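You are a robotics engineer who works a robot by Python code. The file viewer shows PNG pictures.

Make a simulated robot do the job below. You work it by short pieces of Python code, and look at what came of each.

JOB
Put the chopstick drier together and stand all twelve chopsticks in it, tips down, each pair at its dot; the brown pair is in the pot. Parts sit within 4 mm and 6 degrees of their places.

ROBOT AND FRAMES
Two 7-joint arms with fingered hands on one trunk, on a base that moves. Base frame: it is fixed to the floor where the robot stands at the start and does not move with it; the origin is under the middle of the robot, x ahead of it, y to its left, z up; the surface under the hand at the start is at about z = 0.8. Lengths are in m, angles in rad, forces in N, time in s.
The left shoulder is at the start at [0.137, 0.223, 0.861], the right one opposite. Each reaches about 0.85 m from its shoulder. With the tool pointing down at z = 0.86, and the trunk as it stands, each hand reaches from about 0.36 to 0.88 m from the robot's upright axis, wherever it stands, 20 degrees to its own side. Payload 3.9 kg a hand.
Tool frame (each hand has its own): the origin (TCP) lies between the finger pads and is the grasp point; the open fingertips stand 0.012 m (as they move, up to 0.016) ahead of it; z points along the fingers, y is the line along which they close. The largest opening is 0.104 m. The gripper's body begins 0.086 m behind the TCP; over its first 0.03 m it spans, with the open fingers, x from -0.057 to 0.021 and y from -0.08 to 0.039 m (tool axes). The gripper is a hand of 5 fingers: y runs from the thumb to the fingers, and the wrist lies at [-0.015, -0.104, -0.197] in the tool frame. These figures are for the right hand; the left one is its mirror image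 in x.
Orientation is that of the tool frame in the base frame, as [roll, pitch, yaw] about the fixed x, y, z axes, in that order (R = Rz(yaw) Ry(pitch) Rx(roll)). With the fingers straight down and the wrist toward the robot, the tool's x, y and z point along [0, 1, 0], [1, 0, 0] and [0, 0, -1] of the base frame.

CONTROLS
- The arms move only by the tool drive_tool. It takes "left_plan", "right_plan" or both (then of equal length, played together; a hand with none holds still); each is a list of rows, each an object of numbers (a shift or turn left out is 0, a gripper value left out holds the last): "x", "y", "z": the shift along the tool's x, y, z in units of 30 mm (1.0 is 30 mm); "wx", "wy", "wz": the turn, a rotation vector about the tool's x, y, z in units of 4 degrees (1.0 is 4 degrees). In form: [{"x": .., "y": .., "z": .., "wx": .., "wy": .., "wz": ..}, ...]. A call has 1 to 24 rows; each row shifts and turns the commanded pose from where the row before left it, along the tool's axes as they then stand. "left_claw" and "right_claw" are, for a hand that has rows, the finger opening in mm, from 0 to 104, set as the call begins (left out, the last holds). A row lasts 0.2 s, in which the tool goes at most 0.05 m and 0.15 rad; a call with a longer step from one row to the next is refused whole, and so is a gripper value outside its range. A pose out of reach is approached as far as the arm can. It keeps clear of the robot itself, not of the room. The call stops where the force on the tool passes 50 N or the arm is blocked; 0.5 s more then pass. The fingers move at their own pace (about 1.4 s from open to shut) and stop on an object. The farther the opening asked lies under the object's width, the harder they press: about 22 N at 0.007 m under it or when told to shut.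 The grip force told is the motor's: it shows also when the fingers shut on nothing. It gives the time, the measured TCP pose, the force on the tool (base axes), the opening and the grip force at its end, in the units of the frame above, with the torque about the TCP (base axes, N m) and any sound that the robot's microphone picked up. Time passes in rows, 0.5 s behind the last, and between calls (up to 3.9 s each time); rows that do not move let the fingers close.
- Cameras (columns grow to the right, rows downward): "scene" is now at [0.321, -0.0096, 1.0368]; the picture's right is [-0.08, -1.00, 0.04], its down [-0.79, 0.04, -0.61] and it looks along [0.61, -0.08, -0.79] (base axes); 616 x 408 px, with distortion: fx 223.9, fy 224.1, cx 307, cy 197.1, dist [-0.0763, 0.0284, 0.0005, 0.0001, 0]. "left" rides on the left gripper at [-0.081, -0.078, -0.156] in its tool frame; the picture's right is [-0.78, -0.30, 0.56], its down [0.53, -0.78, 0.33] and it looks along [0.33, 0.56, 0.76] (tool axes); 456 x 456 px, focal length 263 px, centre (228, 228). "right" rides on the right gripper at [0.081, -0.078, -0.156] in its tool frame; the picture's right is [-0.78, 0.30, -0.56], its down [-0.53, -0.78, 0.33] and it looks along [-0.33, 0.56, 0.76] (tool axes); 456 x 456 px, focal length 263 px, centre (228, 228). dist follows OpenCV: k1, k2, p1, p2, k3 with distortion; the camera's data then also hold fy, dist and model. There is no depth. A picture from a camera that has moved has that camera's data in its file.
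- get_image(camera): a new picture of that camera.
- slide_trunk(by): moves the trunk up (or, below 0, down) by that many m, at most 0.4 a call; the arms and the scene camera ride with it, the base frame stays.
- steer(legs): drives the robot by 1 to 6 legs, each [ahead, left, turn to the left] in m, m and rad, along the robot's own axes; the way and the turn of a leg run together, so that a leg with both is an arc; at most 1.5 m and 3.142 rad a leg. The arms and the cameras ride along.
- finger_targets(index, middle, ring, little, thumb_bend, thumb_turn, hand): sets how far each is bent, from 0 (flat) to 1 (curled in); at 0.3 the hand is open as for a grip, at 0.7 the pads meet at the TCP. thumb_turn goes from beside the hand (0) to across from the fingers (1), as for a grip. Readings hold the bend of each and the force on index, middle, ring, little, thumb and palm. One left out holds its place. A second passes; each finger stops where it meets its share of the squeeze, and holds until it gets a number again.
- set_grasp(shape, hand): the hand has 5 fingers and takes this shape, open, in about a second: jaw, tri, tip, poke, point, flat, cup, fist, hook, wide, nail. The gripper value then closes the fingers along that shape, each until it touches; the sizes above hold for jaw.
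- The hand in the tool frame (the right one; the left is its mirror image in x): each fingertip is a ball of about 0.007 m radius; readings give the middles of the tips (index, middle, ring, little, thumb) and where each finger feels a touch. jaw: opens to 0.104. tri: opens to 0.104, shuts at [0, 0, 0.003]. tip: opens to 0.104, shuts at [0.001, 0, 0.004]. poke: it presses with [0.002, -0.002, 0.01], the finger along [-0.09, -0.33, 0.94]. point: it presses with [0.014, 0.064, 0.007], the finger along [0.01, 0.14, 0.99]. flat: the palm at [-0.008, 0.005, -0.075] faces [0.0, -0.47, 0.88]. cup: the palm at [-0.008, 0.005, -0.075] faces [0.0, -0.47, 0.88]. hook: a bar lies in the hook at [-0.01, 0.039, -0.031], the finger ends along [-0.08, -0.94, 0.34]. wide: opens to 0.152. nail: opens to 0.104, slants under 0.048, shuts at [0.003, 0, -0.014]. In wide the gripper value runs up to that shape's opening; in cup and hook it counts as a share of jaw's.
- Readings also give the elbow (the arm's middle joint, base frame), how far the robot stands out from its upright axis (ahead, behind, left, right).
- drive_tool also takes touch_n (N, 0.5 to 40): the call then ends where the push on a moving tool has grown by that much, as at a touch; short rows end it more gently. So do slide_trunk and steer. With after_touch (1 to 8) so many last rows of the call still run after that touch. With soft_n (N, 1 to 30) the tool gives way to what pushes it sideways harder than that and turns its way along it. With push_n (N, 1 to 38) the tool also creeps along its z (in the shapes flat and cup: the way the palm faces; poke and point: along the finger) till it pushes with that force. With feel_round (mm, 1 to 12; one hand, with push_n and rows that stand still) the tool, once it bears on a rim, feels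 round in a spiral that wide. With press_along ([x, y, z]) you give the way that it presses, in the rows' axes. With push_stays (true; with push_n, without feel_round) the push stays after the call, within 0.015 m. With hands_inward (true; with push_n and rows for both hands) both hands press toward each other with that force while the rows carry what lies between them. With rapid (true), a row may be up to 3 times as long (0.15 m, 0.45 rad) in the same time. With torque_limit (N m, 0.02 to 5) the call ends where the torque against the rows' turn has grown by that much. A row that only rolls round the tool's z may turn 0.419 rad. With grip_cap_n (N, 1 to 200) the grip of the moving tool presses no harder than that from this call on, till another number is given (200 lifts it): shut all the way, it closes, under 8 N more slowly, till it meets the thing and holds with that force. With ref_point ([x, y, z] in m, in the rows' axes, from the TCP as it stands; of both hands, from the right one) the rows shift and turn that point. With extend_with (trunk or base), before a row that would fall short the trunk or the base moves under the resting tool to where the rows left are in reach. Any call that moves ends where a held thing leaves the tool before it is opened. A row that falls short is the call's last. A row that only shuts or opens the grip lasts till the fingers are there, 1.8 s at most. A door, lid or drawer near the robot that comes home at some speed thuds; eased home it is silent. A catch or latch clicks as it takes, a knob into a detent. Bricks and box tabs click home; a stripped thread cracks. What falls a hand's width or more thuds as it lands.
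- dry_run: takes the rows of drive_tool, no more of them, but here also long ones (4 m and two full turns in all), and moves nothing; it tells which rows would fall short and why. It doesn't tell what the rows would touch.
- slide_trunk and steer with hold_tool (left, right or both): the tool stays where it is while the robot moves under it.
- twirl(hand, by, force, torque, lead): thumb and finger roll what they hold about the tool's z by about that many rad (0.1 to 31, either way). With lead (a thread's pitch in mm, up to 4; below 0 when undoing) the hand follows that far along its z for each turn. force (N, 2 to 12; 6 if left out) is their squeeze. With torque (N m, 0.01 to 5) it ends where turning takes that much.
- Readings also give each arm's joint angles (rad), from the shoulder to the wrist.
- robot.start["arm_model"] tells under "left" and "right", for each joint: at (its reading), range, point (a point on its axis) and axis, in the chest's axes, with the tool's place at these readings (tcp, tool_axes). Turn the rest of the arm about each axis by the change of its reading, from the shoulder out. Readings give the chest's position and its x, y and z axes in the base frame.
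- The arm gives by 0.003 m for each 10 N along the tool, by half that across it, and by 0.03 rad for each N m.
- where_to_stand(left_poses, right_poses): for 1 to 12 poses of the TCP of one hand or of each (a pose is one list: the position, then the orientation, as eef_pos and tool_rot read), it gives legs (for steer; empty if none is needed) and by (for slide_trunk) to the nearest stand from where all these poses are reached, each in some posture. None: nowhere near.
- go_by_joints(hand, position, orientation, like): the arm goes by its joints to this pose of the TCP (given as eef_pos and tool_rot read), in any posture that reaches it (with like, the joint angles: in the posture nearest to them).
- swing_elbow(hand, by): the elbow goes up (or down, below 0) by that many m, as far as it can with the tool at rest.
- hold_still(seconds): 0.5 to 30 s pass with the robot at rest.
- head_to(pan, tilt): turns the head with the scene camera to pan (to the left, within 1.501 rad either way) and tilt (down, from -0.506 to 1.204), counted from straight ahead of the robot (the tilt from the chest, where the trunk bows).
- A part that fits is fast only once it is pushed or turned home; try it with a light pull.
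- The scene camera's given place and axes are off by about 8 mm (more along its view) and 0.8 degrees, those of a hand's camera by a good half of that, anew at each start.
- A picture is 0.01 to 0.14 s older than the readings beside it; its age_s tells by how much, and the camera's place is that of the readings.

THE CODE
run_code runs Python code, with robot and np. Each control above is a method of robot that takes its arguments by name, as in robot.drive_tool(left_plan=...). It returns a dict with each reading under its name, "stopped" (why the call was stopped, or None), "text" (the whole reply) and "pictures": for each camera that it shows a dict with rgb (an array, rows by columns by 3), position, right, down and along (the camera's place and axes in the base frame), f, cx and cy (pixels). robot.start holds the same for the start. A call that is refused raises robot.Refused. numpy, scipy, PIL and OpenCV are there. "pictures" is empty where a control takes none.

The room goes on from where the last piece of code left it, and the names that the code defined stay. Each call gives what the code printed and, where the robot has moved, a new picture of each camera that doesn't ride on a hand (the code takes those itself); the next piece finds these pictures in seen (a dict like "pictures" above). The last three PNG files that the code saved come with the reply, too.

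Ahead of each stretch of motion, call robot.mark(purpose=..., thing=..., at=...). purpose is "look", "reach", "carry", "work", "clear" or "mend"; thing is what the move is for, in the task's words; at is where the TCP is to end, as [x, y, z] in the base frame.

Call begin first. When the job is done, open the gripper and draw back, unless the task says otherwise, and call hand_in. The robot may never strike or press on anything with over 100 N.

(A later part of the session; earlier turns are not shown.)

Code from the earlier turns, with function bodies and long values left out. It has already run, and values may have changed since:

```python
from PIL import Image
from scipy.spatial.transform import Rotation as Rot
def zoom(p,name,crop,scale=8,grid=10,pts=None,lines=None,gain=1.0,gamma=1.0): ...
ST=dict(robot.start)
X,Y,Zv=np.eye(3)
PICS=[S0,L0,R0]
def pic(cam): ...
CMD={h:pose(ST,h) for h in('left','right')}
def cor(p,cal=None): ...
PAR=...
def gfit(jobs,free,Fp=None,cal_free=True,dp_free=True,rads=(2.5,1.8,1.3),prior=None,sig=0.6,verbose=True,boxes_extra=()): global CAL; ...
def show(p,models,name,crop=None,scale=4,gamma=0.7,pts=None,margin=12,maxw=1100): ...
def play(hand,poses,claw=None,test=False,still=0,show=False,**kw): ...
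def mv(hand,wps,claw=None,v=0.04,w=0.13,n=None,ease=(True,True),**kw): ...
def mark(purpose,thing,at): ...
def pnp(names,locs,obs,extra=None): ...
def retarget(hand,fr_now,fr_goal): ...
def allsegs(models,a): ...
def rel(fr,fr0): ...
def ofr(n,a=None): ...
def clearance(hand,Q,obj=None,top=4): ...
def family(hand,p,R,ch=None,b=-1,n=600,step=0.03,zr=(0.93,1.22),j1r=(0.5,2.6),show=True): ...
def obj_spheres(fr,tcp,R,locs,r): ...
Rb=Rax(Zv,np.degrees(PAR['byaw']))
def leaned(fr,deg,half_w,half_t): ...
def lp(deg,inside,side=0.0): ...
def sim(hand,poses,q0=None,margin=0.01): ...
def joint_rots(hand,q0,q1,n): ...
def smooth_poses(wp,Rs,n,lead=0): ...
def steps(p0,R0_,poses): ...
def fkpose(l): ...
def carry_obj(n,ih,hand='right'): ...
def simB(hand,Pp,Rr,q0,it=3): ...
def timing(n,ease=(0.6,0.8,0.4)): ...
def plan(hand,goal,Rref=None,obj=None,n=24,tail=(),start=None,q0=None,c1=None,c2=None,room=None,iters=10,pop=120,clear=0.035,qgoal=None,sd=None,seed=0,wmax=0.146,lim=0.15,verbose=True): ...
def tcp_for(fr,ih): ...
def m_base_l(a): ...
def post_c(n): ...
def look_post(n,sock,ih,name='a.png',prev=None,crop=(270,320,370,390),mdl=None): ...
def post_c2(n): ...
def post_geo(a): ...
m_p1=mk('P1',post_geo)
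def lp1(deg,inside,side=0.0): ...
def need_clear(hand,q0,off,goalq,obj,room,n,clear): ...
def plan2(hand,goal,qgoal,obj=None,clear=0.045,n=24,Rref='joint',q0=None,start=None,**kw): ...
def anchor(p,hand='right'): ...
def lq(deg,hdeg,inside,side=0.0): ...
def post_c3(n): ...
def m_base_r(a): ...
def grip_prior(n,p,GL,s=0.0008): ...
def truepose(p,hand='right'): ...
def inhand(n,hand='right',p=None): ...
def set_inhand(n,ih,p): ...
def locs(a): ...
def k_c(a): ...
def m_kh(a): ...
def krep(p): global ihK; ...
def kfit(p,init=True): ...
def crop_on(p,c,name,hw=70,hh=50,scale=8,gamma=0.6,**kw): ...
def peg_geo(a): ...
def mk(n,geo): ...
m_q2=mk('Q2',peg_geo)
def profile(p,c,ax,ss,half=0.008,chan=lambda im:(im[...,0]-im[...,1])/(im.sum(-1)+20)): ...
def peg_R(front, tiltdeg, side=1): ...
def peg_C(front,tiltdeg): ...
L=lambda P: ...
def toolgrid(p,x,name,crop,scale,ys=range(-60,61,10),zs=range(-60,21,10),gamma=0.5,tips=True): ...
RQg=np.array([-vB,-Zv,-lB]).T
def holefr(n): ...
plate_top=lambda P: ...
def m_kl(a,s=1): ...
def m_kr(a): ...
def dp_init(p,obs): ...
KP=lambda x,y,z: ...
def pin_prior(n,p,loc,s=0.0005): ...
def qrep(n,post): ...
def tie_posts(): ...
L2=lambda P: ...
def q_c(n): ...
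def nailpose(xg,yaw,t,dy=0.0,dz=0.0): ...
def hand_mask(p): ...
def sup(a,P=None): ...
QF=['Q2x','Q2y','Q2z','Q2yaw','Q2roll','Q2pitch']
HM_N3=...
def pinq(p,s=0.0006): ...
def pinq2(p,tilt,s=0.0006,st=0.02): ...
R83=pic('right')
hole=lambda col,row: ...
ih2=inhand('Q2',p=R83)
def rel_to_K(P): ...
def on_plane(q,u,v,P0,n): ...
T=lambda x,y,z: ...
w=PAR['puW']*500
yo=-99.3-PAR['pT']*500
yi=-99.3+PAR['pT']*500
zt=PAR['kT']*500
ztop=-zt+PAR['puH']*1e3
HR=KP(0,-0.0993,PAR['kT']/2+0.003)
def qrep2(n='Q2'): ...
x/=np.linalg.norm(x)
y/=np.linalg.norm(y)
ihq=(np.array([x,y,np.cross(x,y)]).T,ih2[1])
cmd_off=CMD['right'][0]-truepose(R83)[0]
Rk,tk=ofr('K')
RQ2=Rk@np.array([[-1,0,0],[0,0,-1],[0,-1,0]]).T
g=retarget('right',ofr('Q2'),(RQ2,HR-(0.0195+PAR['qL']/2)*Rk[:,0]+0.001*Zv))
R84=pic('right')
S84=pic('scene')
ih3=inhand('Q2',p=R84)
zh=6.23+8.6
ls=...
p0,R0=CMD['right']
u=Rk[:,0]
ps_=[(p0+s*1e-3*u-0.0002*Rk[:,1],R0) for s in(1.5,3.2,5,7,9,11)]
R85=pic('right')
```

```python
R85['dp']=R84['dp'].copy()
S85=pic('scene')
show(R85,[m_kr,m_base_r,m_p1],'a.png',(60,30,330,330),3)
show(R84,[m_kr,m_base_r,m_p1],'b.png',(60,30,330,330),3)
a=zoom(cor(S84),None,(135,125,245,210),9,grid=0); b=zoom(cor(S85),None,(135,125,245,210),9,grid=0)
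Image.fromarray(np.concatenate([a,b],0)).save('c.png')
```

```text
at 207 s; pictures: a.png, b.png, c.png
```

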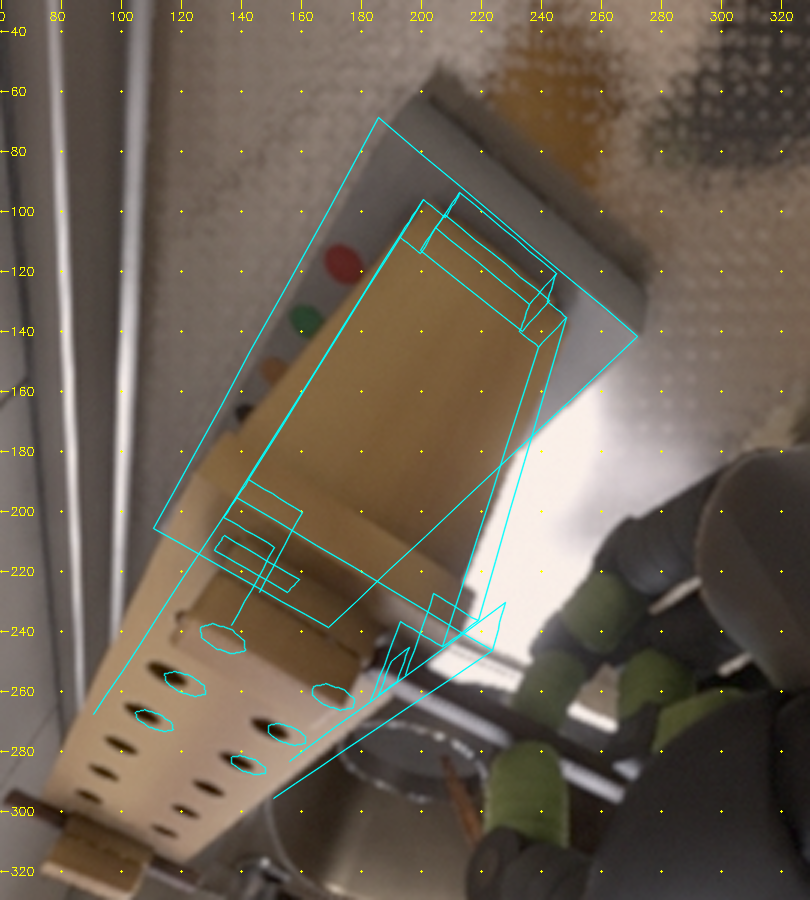

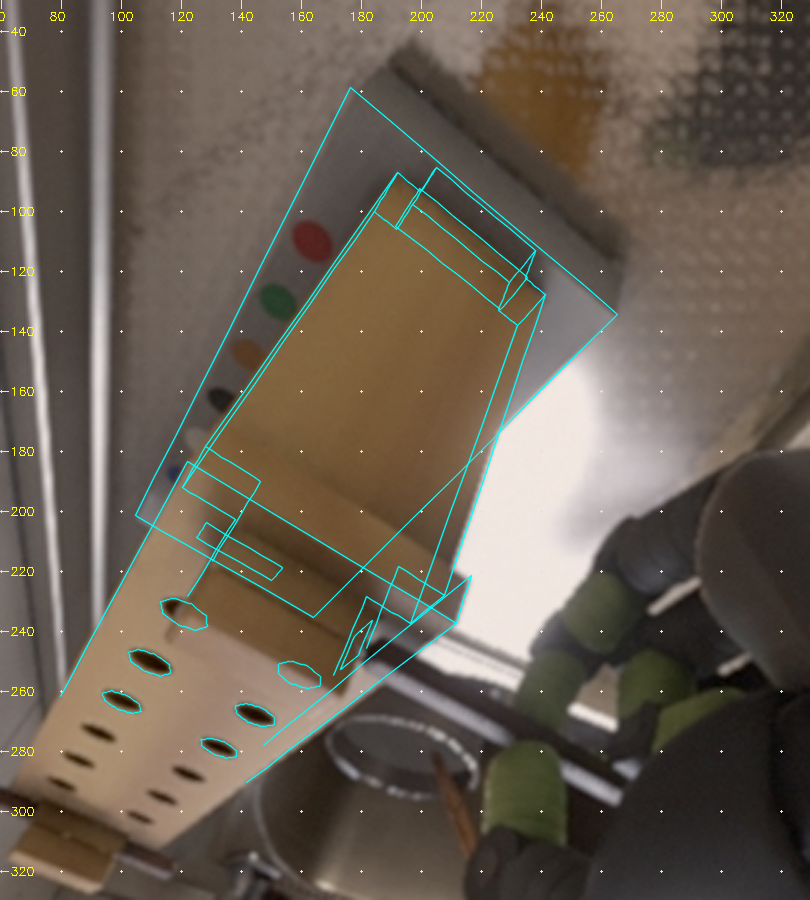

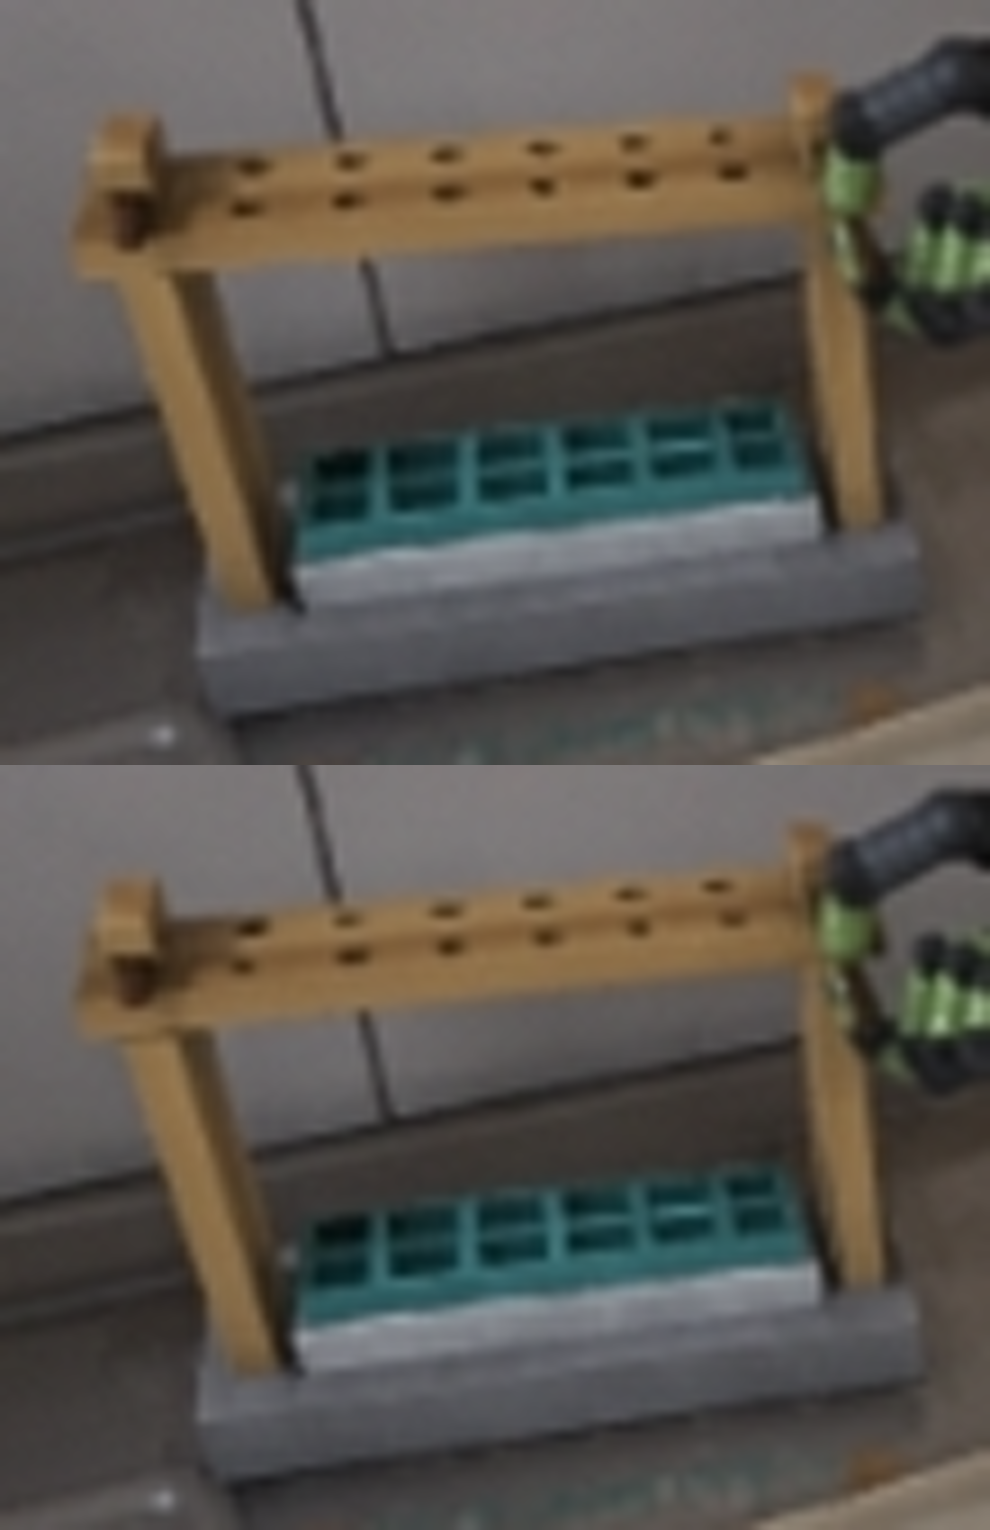

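```python
KF=['Kx','Ky','Kz','Kyaw','Kroll','Kpitch']; K_before={k:PAR[k] for k in KF}; Kfr0=ofr('K')
gfit([(R85,[m_base_r])],[],cal_free=False,dp_free=True,rads=(2,1.5))
locs=lambda a:[ofr('K',a)[1]+ofr('K',a)[0]@np.array(v) for v in[(PAR['kR']/2,-1.5*PAR['kP'],PAR['kT']/2),(PAR['kR']/2,-0.5*PAR['kP'],PAR['kT']/2),(-PAR['kR']/2,-1.5*PAR['kP'],PAR['kT']/2),(-PAR['kR']/2,-0.5*PAR['kP'],PAR['kT']/2),(-PAR['kW']/2,-PAR['kL']/2,PAR['kT']/2),(PAR['kW']/2,-PAR['kL']/2,PAR['kT']/2),(-PAR['kR']/2,2.5*PAR['kP'],PAR['kT']/2)]]
pnp(KF,locs,[(0,(R85,115.2,254.3)),(2,(R85,149.5,272.3)),(3,(R85,138.2,283)),(4,(R85,213.8,241.5)),(5,(R85,124.5,188)),(6,(R85,114.3,306.8))],extra=lambda a:[(a['Kz']-K_before['Kz'])/0.001,(a['Ky']-K_before['Ky'])/0.001])
gfit([(R85,[m_kr])],KF,cal_free=False,dp_free=False,rads=(2,1.5),prior=lambda a,P:[(a['Kz']-K_before['Kz'])/0.001,(a['Ky']-K_before['Ky'])/0.001])
print(rel(ofr('K'),Kfr0))
set_inhand('Q2',ih3,R85)
gfit([(R85,[m_q2])],QF,cal_free=False,dp_free=False,rads=(1.5,1.5),prior=pinq2(R85,ihq[0][2,0],st=0.03))
HR=KP(0,-0.0993,PAR['kT']/2+0.003); qrep2(); ih4=inhand('Q2',p=R85); print(ih4[0].round(3),ih4[1]*1e3)
hw=PAR['phW']*500
def tenon_lines():
    return [(T(-w,yo,zt),T(w,yo,zt)),(T(-w,yo,zt),T(-w,yo,ztop-3)),(T(w,yo,zt),T(w,yo,ztop-3)),(T(-w,yo,zh),T(w,yo,zh)),(T(-w,yo,zt),T(-w,yi,zt)),(T(-w,yo,ztop),T(w,yo,ztop)),
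     (T(-w,-99.3-hw,zt),T(-w,-99.3-hw,zh)),(T(-w,-99.3+hw,zt),T(-w,-99.3+hw,zh)),(T(-w,-99.3-hw,zh),T(-w,-99.3+hw,zh))]
zoom(cor(R85),'a.png',(110,190,230,290),9,gamma=0.6,lines=tenon_lines()+list(allsegs([m_q2,m_kr],PAR)))
a=zoom(cor(R84),None,(165,225,215,270),20,gamma=0.5,grid=5); b=zoom(cor(R85),None,(165,225,215,270),20,gamma=0.5,grid=5)
Image.fromarray(a).save('b.png'); Image.fromarray(b).save('c.png')
```

```text
edges n/median|r| [(35, 0.35)]
dp [[0.5, 2.1, -0.8, -1.1, -0.4, -0.5]]
{'Kx': 0.815, 'Ky': -0.0619, 'Kz': 0.9593, 'Kyaw': 0.0389, 'Kroll': -0.001, 'Kpitch': 0.0247} res [-0.1  0.4 -0.  -0.   0.1  0.2 -0.  -0.   0.  -0.1 -0.1 -0.1]
Kx=0.8145(0.2) Ky=-0.0633(0.4) Kz=0.9600(0.2) Kyaw=0.0484(2.3) Kroll=-0.0040(2.7) Kpitch=0.0449(5.6)
edges n/median|r| [(92, 0.29)]
(array([ 0.0058, -0.001 ,  0.0002]), array([-0.6917,  2.7908,  2.6361]))
Q2x=0.7580(0.4) Q2y=-0.1577(0.8) Q2z=0.9684(0.5) Q2yaw=0.0041(25.5) Q2roll=0.0117(27.3) Q2pitch=-0.0337(16.1)
edges n/median|r| [(50, 0.19)]
tip [-16.8   1.8  -0.4] rear [-90.7   4.3  -7.5] rot [ 0.6 -3.   0.9]
[[-0.996  0.081  0.028]
 [ 0.084  0.989  0.125]
 [-0.017  0.127 -0.992]] [  8.2106  -1.4756 -14.3536]
at 207 s; pictures: a.png, b.png, c.png
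```

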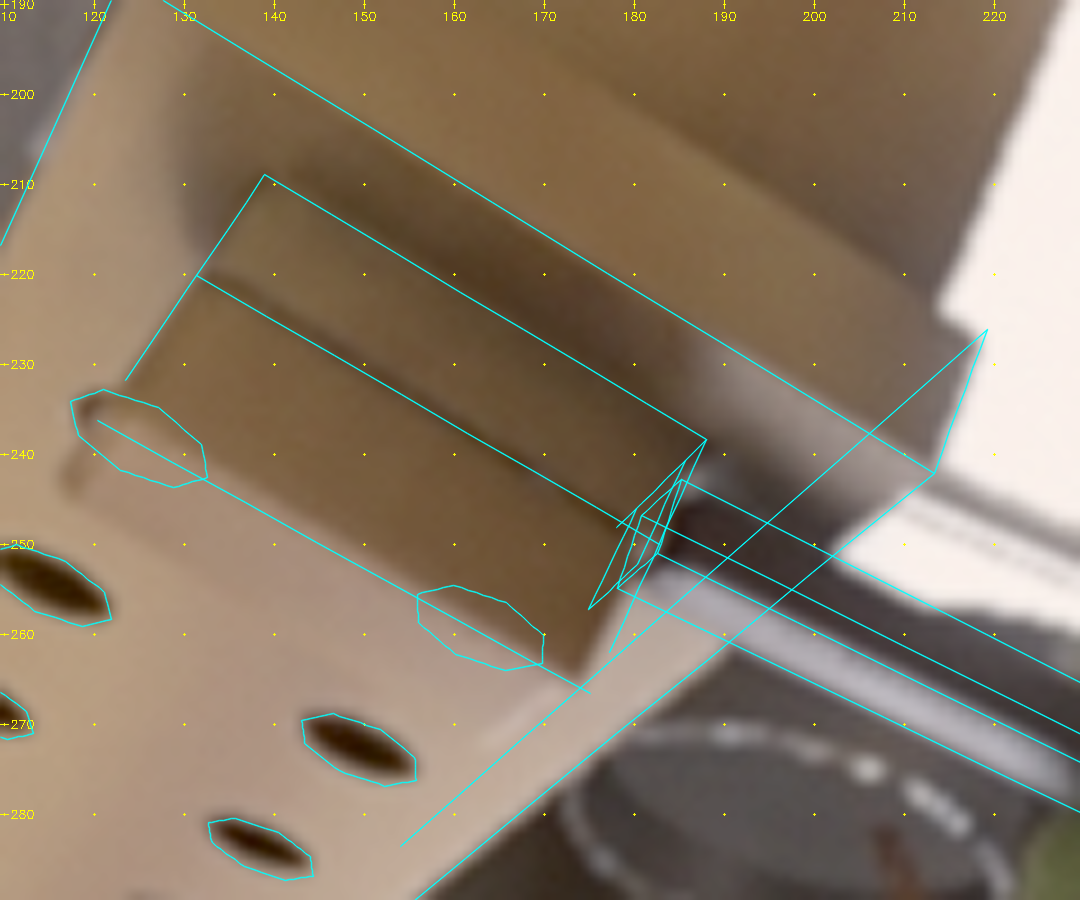

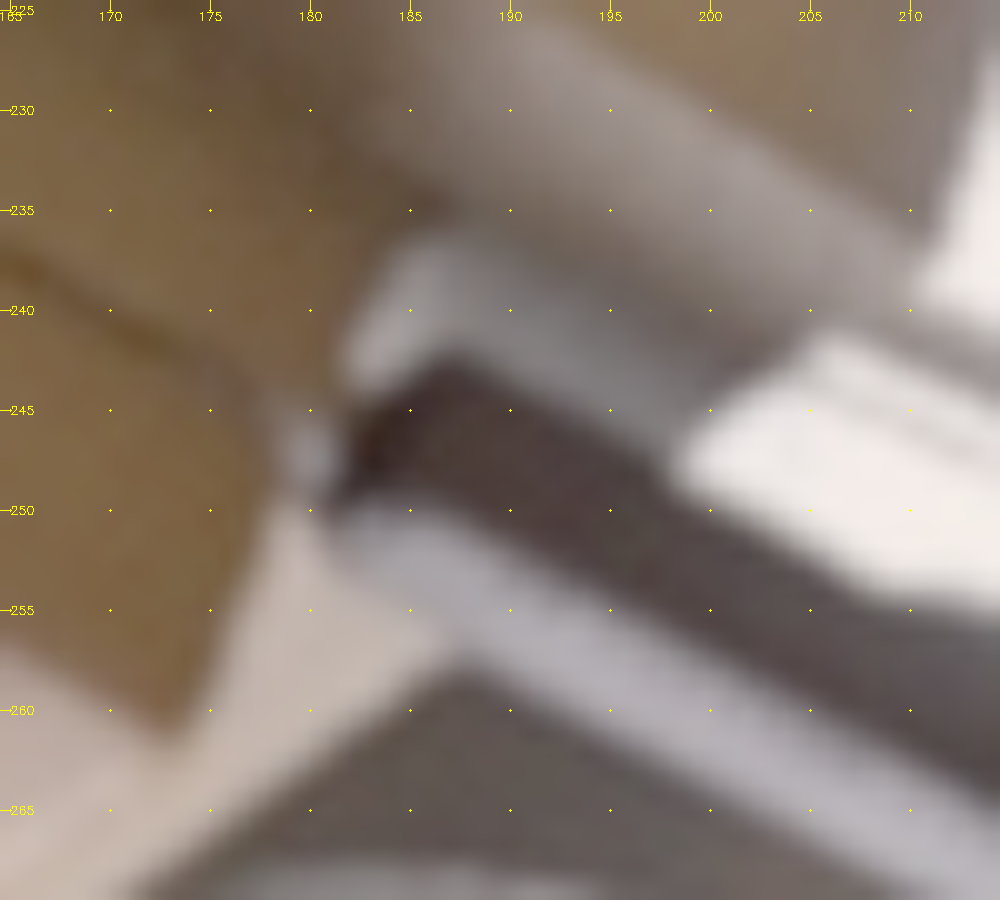

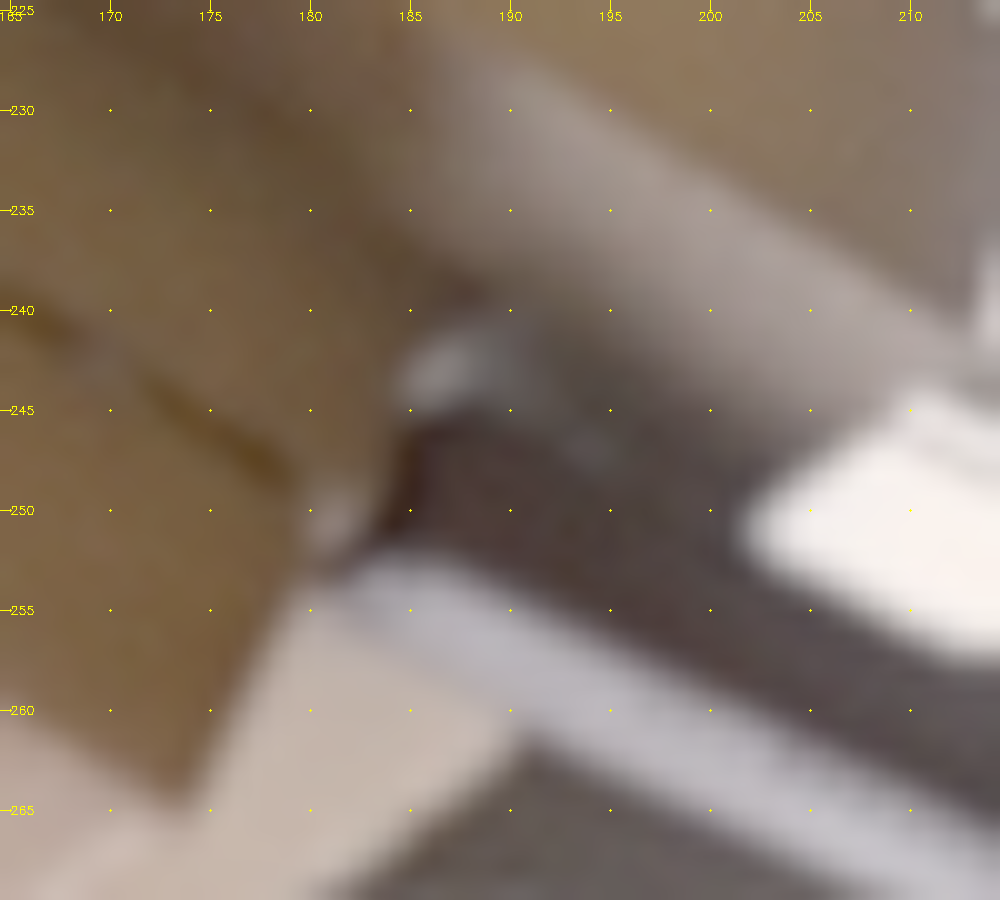

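```python
PAR.update(K_before); Rk,tk=ofr('K'); HR=KP(0,-0.0993,PAR['kT']/2+0.003)
p0,R0=CMD['right']; u=Rk[:,0]; l=Rk[:,1]
pe=p0-0.009*u+0.001*l-0.0005*Zv
mark('mend','second peg',pe)
d=play('right',[(p0-0.002*u+0.0004*l,R0),(p0-0.005*u+0.0008*l,R0),(p0-0.008*u+0.001*l-0.0002*Zv,R0),(pe,R0)],still=1)
print(ST['right_touch'])
R86=pic('right'); R86['masks']=[HM_N3]; R86['dp']=R84['dp'].copy()
show(R86,[m_kr,m_base_r,m_p1],'a.png',(60,30,330,330),3)
zoom(cor(R86),'b.png',(110,190,230,290),9,gamma=0.6)
```

```text
t 208.1 stopped None pos [ 0.7415 -0.1432  0.9671] err [-0.     -0.001   0.0011] rot err [-0.    -0.002 -0.001] F [-0.1, 0.4, -0.9] T [0.03, -0.01, -0.01] open 0.0028 grip 6.9
   q [1.703, 1.098, -1.372, 1.002, 2.215, -1.395, 1.981] elbow [0.4194, -0.4018, 1.0527] ff [5.5, 0.1, 0.0, 0.1, 5.4, 0.0]
   >> right joints allow a turn about the tool's z of: [0.524, -1.222]
[[0.0039, 0.0032, -0.0136], None, None, None, [0.0024, -0.005, -0.0142]]
at 208 s; pictures: scene, a.png, b.png
```

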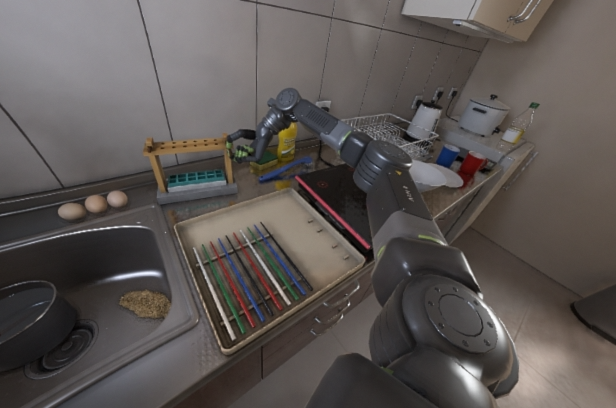

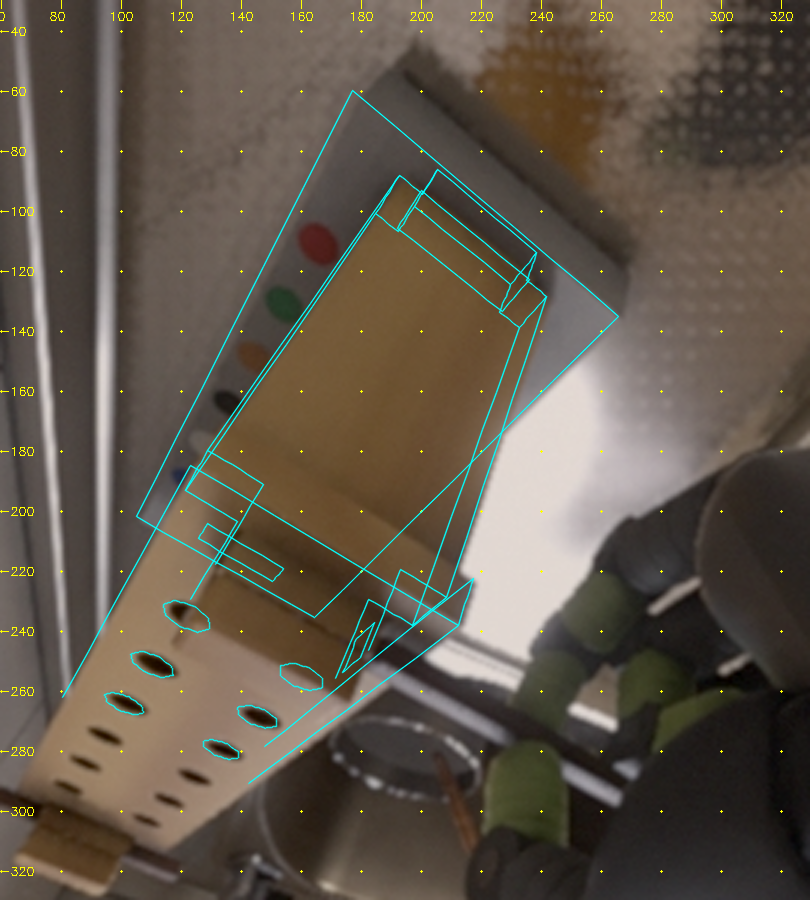

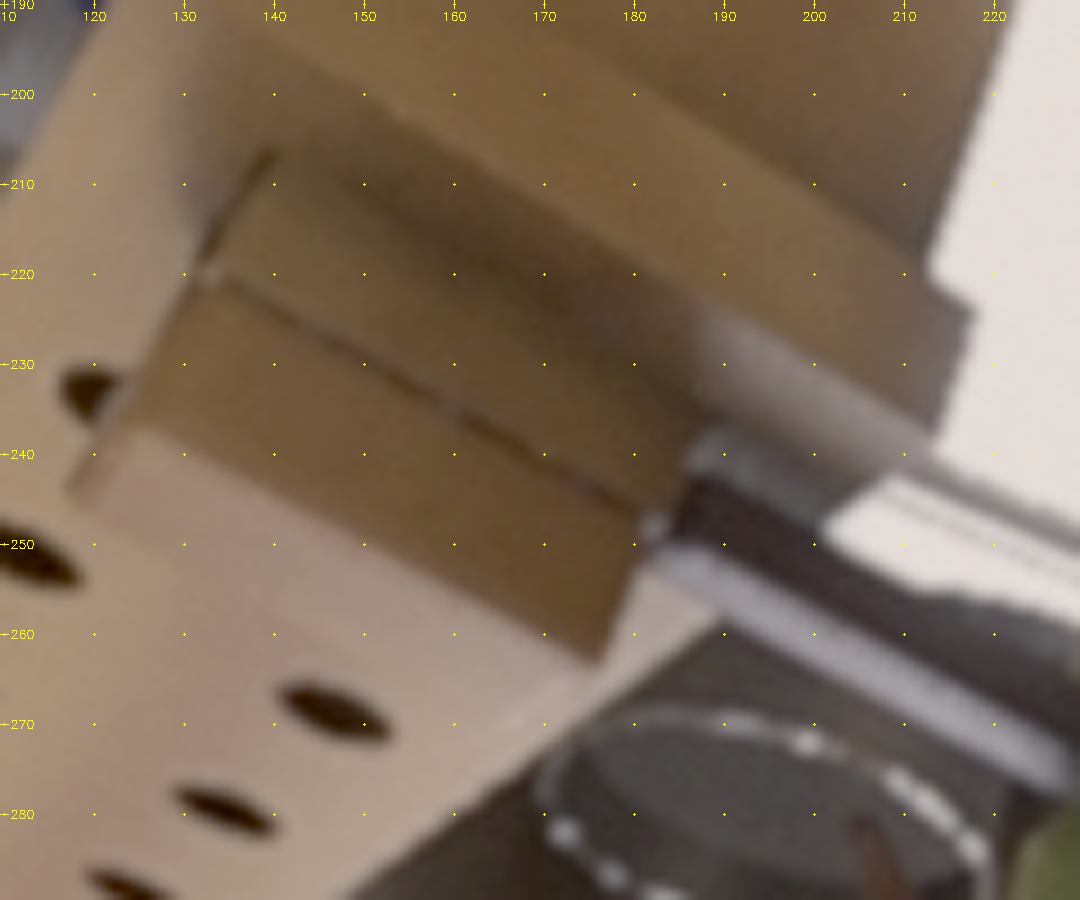

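```python
gfit([(R86,[m_kr,m_p1,m_base_r])],[],cal_free=False,dp_free=True,rads=(2.5,2,1.5))
set_inhand('Q2',ih3,R86); qrep2()
gfit([(R86,[m_q2])],QF,cal_free=False,dp_free=False,rads=(1.5,1.5),prior=pinq2(R86,ihq[0][2,0],st=0.03)); qrep2()
ih5=inhand('Q2',p=R86); print(ih5[0].round(3),ih5[1]*1e3)
zoom(cor(R86),'a.png',(110,190,230,290),9,gamma=0.6,lines=tenon_lines()+list(allsegs([m_q2,m_kr],PAR)))
zoom(cor(R86),'b.png',(165,225,215,270),20,gamma=0.5,grid=5)
S86=pic('scene'); zoom(cor(S86),'c.png',(205,120,255,170),20,gamma=0.8)
```

```text
edges n/median|r| [(211, 0.38)]
dp [[-1.8, 2.3, -1.1, 1.8, 0.8, -0.7]]
tip [-17.7   0.8   0.9] rear [-92.    0.2  -0.1] rot [ 0.  -1.   0.6]
Q2x=0.7462(0.5) Q2y=-0.1550(0.7) Q2z=0.9682(0.5) Q2yaw=0.0014(26.2) Q2roll=0.0127(27.7) Q2pitch=0.0074(17.1)
edges n/median|r| [(53, 0.21)]
tip [-18.    1.9  -0.1] rear [-92.3   1.1  -0.4] rot [ 0.7 -0.5  0.7]
[[-0.999  0.04   0.025]
 [ 0.043  0.991  0.123]
 [-0.019  0.124 -0.992]] [  7.514   -0.8145 -13.6411]
at 208 s; pictures: a.png, b.png, c.png
```

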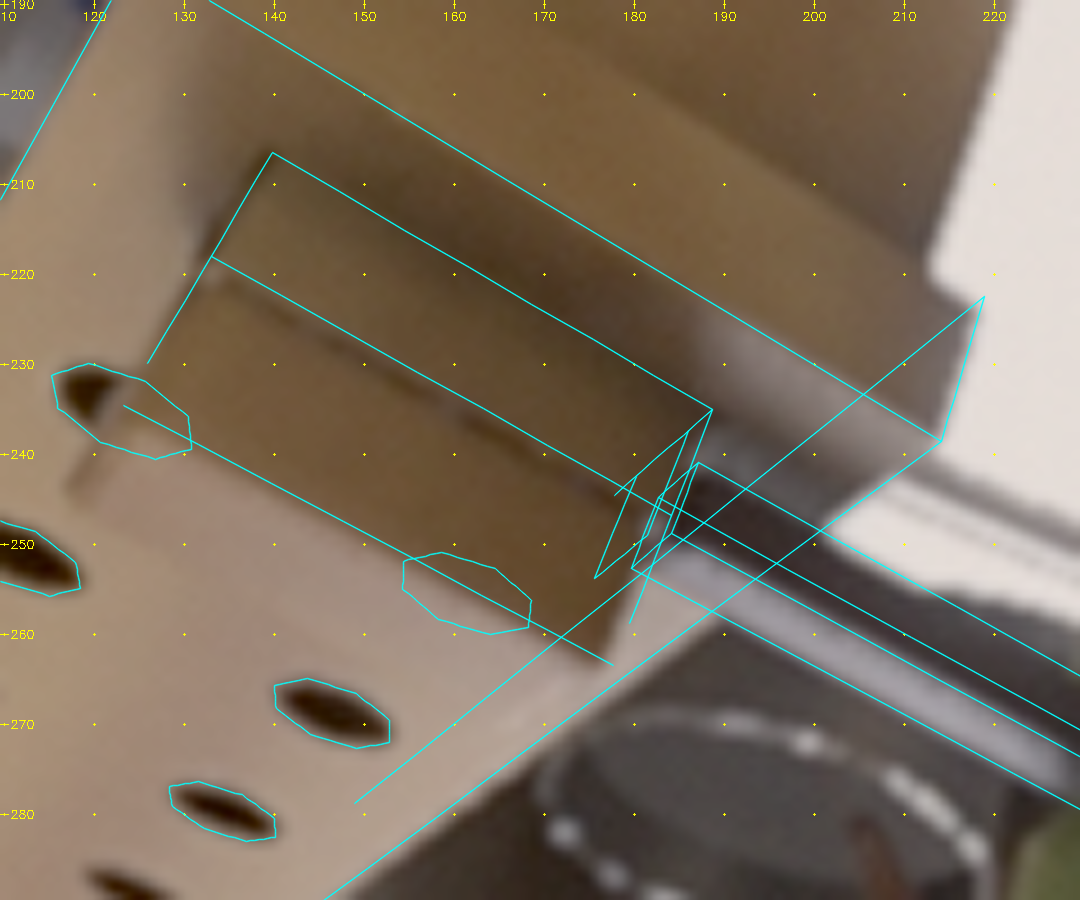

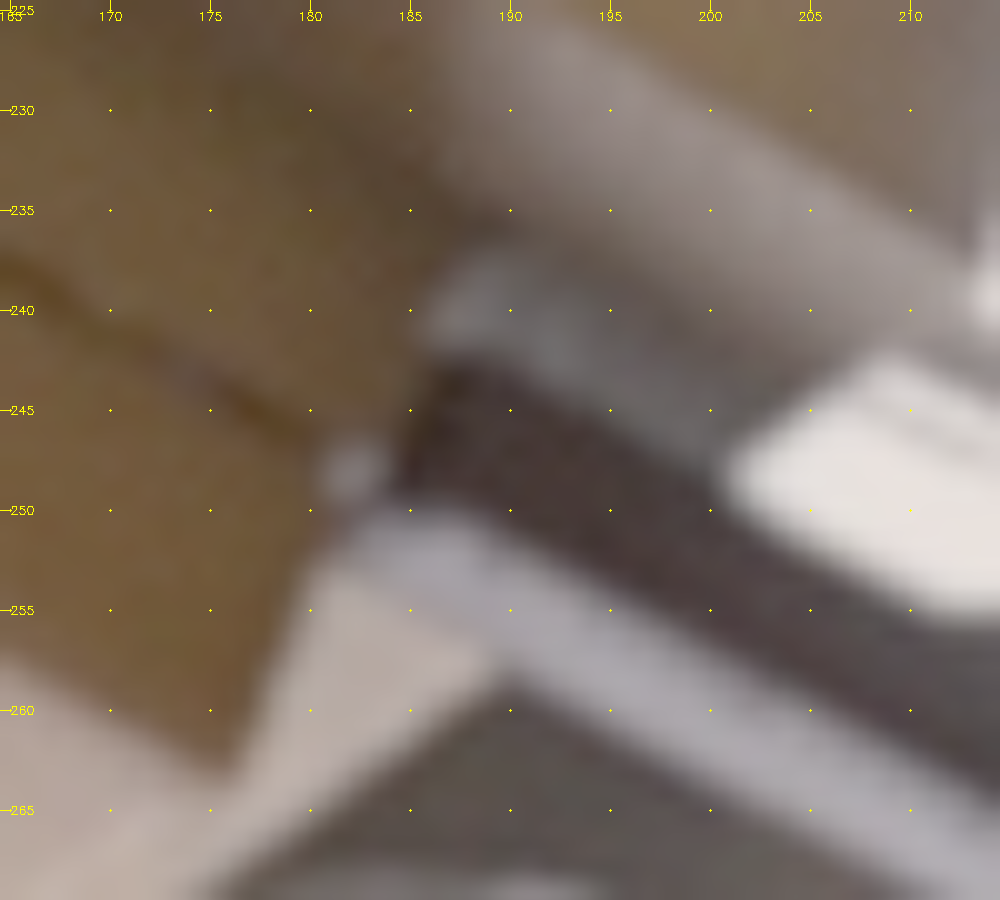

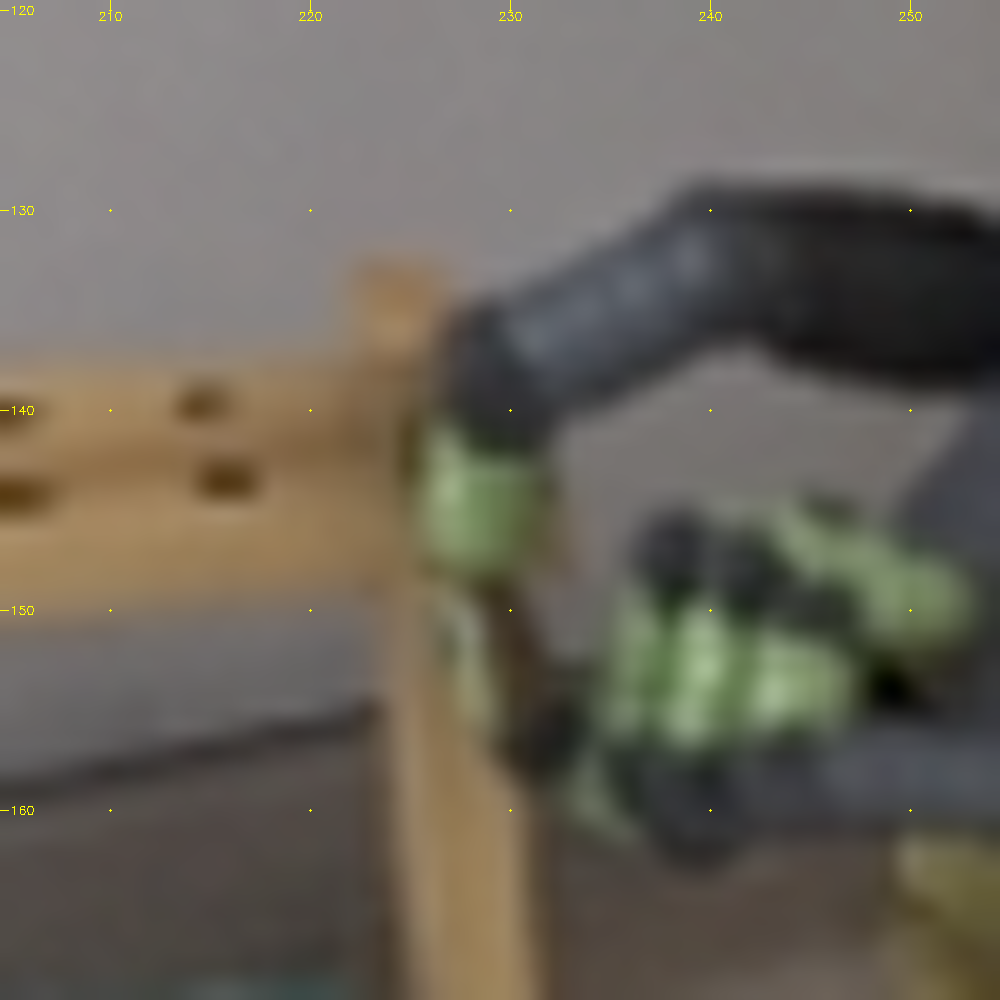

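```python
p0,R0=CMD['right']
mark('work','second peg',p0+0.025*u)
d=play('right',[(p0+s*1e-3*u+0.0001*l,R0) for s in(1.5,3.2,5,6.5)],touch_n=1.5)
print(ST['right_touch'])
R87=pic('right'); R87['masks']=[HM_N3]; R87['dp']=R86['dp'].copy()
show(R87,[m_kr,m_base_r,m_p1],'a.png',(60,30,330,330),3)
zoom(cor(R87),'b.png',(110,190,230,290),9,gamma=0.6)
```

```text
t 209.2 stopped None pos [ 0.7477 -0.1419  0.9653] err [-0.0003  0.0007 -0.0007] rot err [-0.    -0.002  0.   ] F [-0.8, 0.2, 0.0] T [0.0, -0.02, -0.03] open 0.0028 grip 7.0
   q [1.705, 1.073, -1.368, 0.956, 2.213, -1.408, 1.965] elbow [0.4265, -0.3907, 1.0582] ff [5.4, 0.0, 0.0, 0.0, 5.4, 0.0]
   >> right joints allow a turn about the tool's z of: [0.349, -1.396]
[[0.0036, 0.0018, -0.0142], None, None, None, [0.0037, -0.0048, -0.0151]]
at 209 s; pictures: scene, a.png, b.png
```

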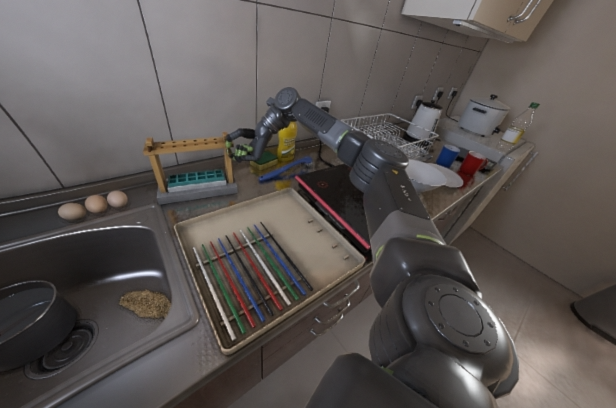

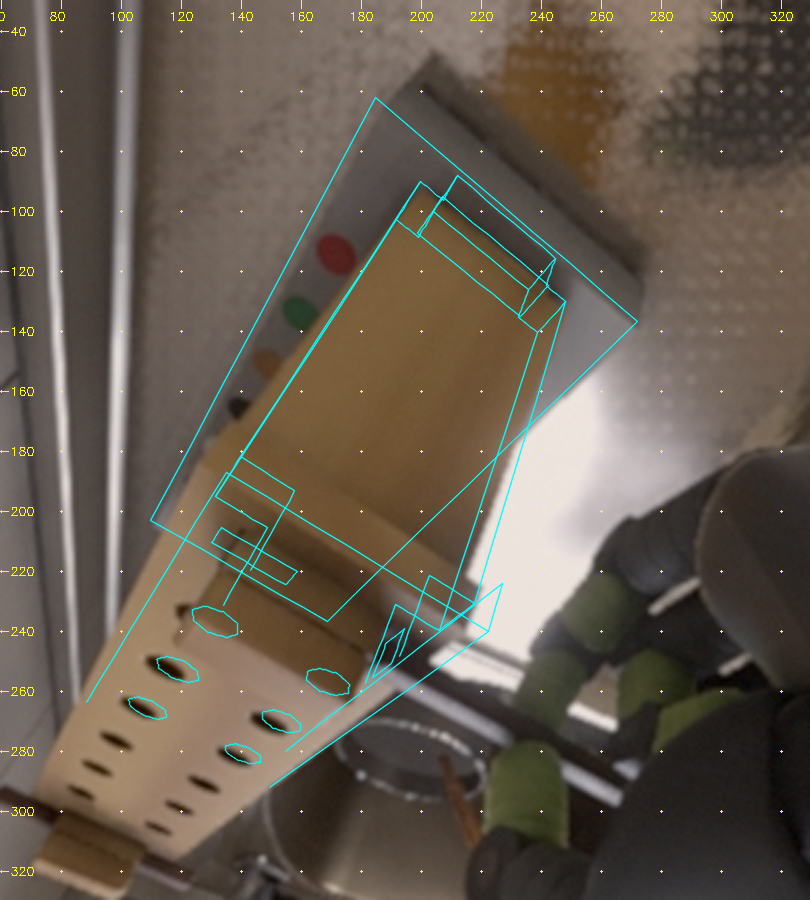

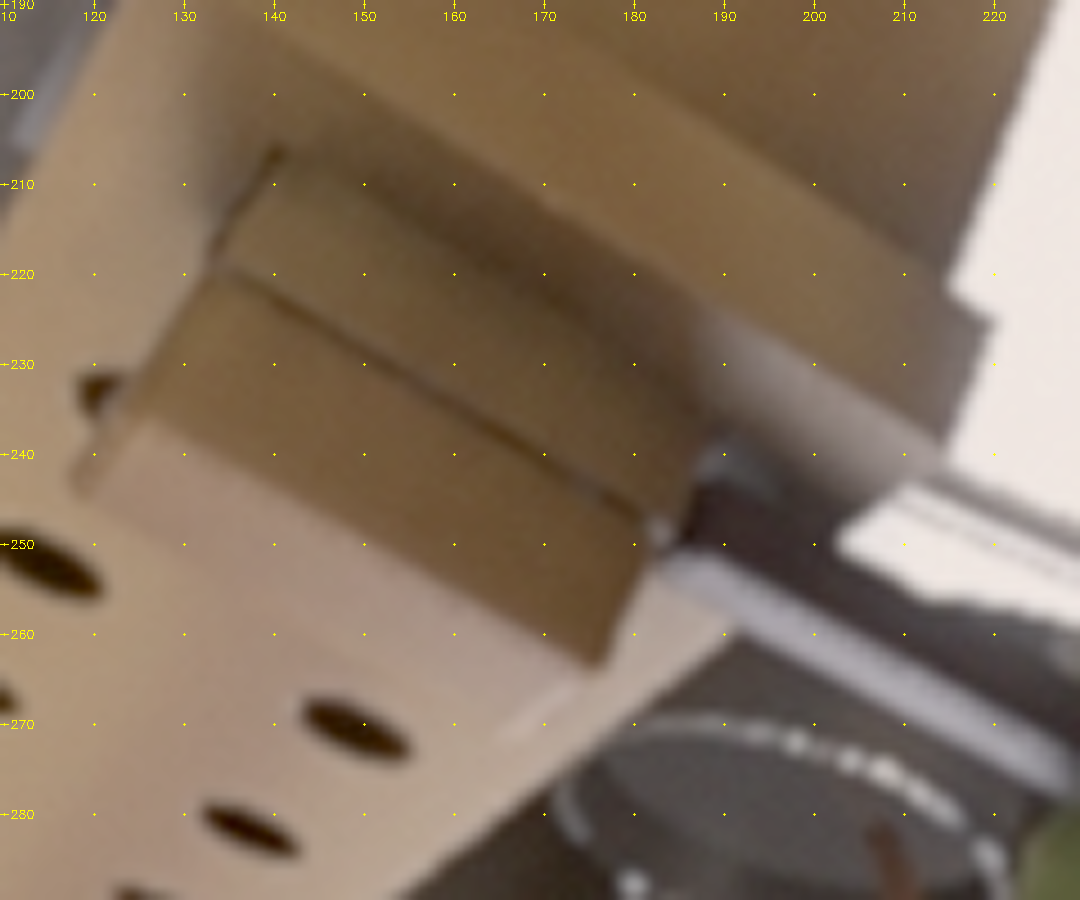

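```python
S87=pic('scene')
gfit([(R87,[m_base_r])],[],cal_free=False,dp_free=True,rads=(2,1.5))
pnp(KF,locs,[(0,(R87,114.8,252)),(2,(R87,149,270.5)),(3,(R87,137.3,281.5)),(4,(R87,215,240)),(5,(R87,126,186)),(6,(R87,112.3,305.5))],extra=lambda a:[(a['Kz']-K_before['Kz'])/0.001,(a['Ky']-K_before['Ky'])/0.001])
gfit([(R87,[m_kr])],KF,cal_free=False,dp_free=False,rads=(2,1.5),prior=lambda a,P:[(a['Kz']-K_before['Kz'])/0.001,(a['Ky']-K_before['Ky'])/0.001])
print(rel(ofr('K'),Kfr0))
def pinq3(p,y=-0.0013,tilt=-0.015):
    def f(a,P=None):
        Rn_,tn=ofr('Q2',a); pos,R=truepose(p); ax=R.T@Rn_[:,0]; c=R.T@(tn-pos); g=c+ax*(0.0035-c[0])/ax[0]
        return [(g[1]-y)/0.0001,(ax[2]-tilt)/0.03]
    return f
set_inhand('Q2',ih3,R87)
gfit([(R87,[m_q2])],QF,cal_free=False,dp_free=False,rads=(1.5,1.5),prior=pinq3(R87))
HR=KP(0,-0.0993,PAR['kT']/2+0.003); qrep2(); ih6=inhand('Q2',p=R87); print(ih6[0].round(3),ih6[1]*1e3)
print('cam in K',rel_to_K(np.array(cor(R87)['position'])))
zoom(cor(R87),'a.png',(110,190,230,290),9,gamma=0.6,lines=tenon_lines()+list(allsegs([m_q2,m_kr],PAR)))
K87={k:PAR[k] for k in KF}; PAR.update(K_before); HR=KP(0,-0.0993,PAR['kT']/2+0.003)
a=zoom(cor(S86),None,(135,125,245,210),9,grid=0); b=zoom(cor(S87),None,(135,125,245,210),9,grid=0)
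Image.fromarray(np.concatenate([a,b],0)).save('c.png')
print([ (i,p['cam'],p['st']['time']) for i,p in enumerate(PICS)][-70:])
```

```text
edges n/median|r| [(30, 0.18)]
dp [[0.4, 1.1, -1.0, -1.4, -0.5, 0.0]]
{'Kx': 0.8125, 'Ky': -0.0616, 'Kz': 0.9598, 'Kyaw': 0.0241, 'Kroll': -0.0007, 'Kpitch': 0.0209} res [-0.2  0.7  0.1  0.1  0.1  0.  -0.   0.   0.1 -0.4 -0.  -0.4]
Kx=0.8121(0.2) Ky=-0.0635(0.4) Kz=0.9610(0.2) Kyaw=0.0325(2.3) Kroll=0.0025(2.7) Kpitch=0.0408(5.4)
edges n/median|r| [(96, 0.37)]
(array([ 0.0034, -0.0014,  0.0012]), array([-0.2838,  2.594 ,  1.713 ]))
Q2x=0.7528(0.4) Q2y=-0.1567(0.3) Q2z=0.9694(0.1) Q2yaw=0.0087(26.0) Q2roll=0.0043(26.9) Q2pitch=0.0095(17.0)
edges n/median|r| [(53, 0.18)]
tip [-17.9   2.9  -1.2] rear [-92.1   3.9  -5. ] rot [-0.  -0.5  1.1]
[[-0.999  0.039  0.032]
 [ 0.042  0.993  0.114]
 [-0.027  0.116 -0.993]] [  7.2508  -1.4496 -14.9527]
cam in K [  13.5 -227.8   94.8]
[(66, 'right', 107.3), (67, 'right', 109.6), (68, 'right', 114.8), (69, 'scene', 114.8), (70, 'right', 117.1), (71, 'scene', 117.1), (72, 'right', 119.2), (73, 'scene', 119.2), (74, 'right', 121.4), (75, 'scene', 121.4), (76, 'right', 123.7), (77, 'scene', 123.7), (78, 'right', 125.7), (79, 'scene', 125.7), (80, 'left', 125.7), (81, 'right', 129.1), (82, 'scene', 129.1), (83, 'right', 134.4), (84, 'scene', 134.4), (85, 'right', 136.7), (86, 'right', 138.4), (87, 'right', 141.1), (88, 'right', 145.9), (89, 'scene', 145.9), (90, 'right', 147.8), (91, 'scene', 147.8), (92, 'right', 149.2), (93, 'scene', 149.2), (94, 'right', 151.6), (95, 'scene', 151.6), (96, 'right', 154.0), (97, 'right', 154.9), (98, 'right', 160.2), (99, 'scene', 160.2), (100, 'right', 162.8), (101, 'right', 167.6), (102, 'scene', 167.6), (103, 'right', 172.1), (104, 'right', 174.2), (105, 'right', 175.7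), (106, 'right', 177.9), (107, 'scene', 177.9), (108, 'right', 180.5), (109, 'scene', 180.5), (110, 'right', 183.0), (111, 'right', 185.9), (112, 'right', 187.8), (113, 'right', 188.8), (114, 'right', 189.8), (115, 'right', 191.8), (116, 'right', 191.8), (117, 'right', 191.8), (118, 'right', 194.9), (119, 'scene', 194.9), (120, 'right', 196.2), (121, 'scene', 196.2), (122, 'right', 196.2), (123, 'right', 198.7), (124, 'scene', 198.7), (125, 'right', 199.9), (126, 'right', 204.0), (127, 'scene', 204.0), (128, 'right', 205.5), (129, 'scene', 205.5), (130, 'right', 207.0), (131, 'scene', 207.0), (132, 'right', 208.1), (133, 'scene', 208.1), (134, 'right', 209.2), (135, 'scene', 209.2)]
at 209 s; pictures: a.png, c.png
```

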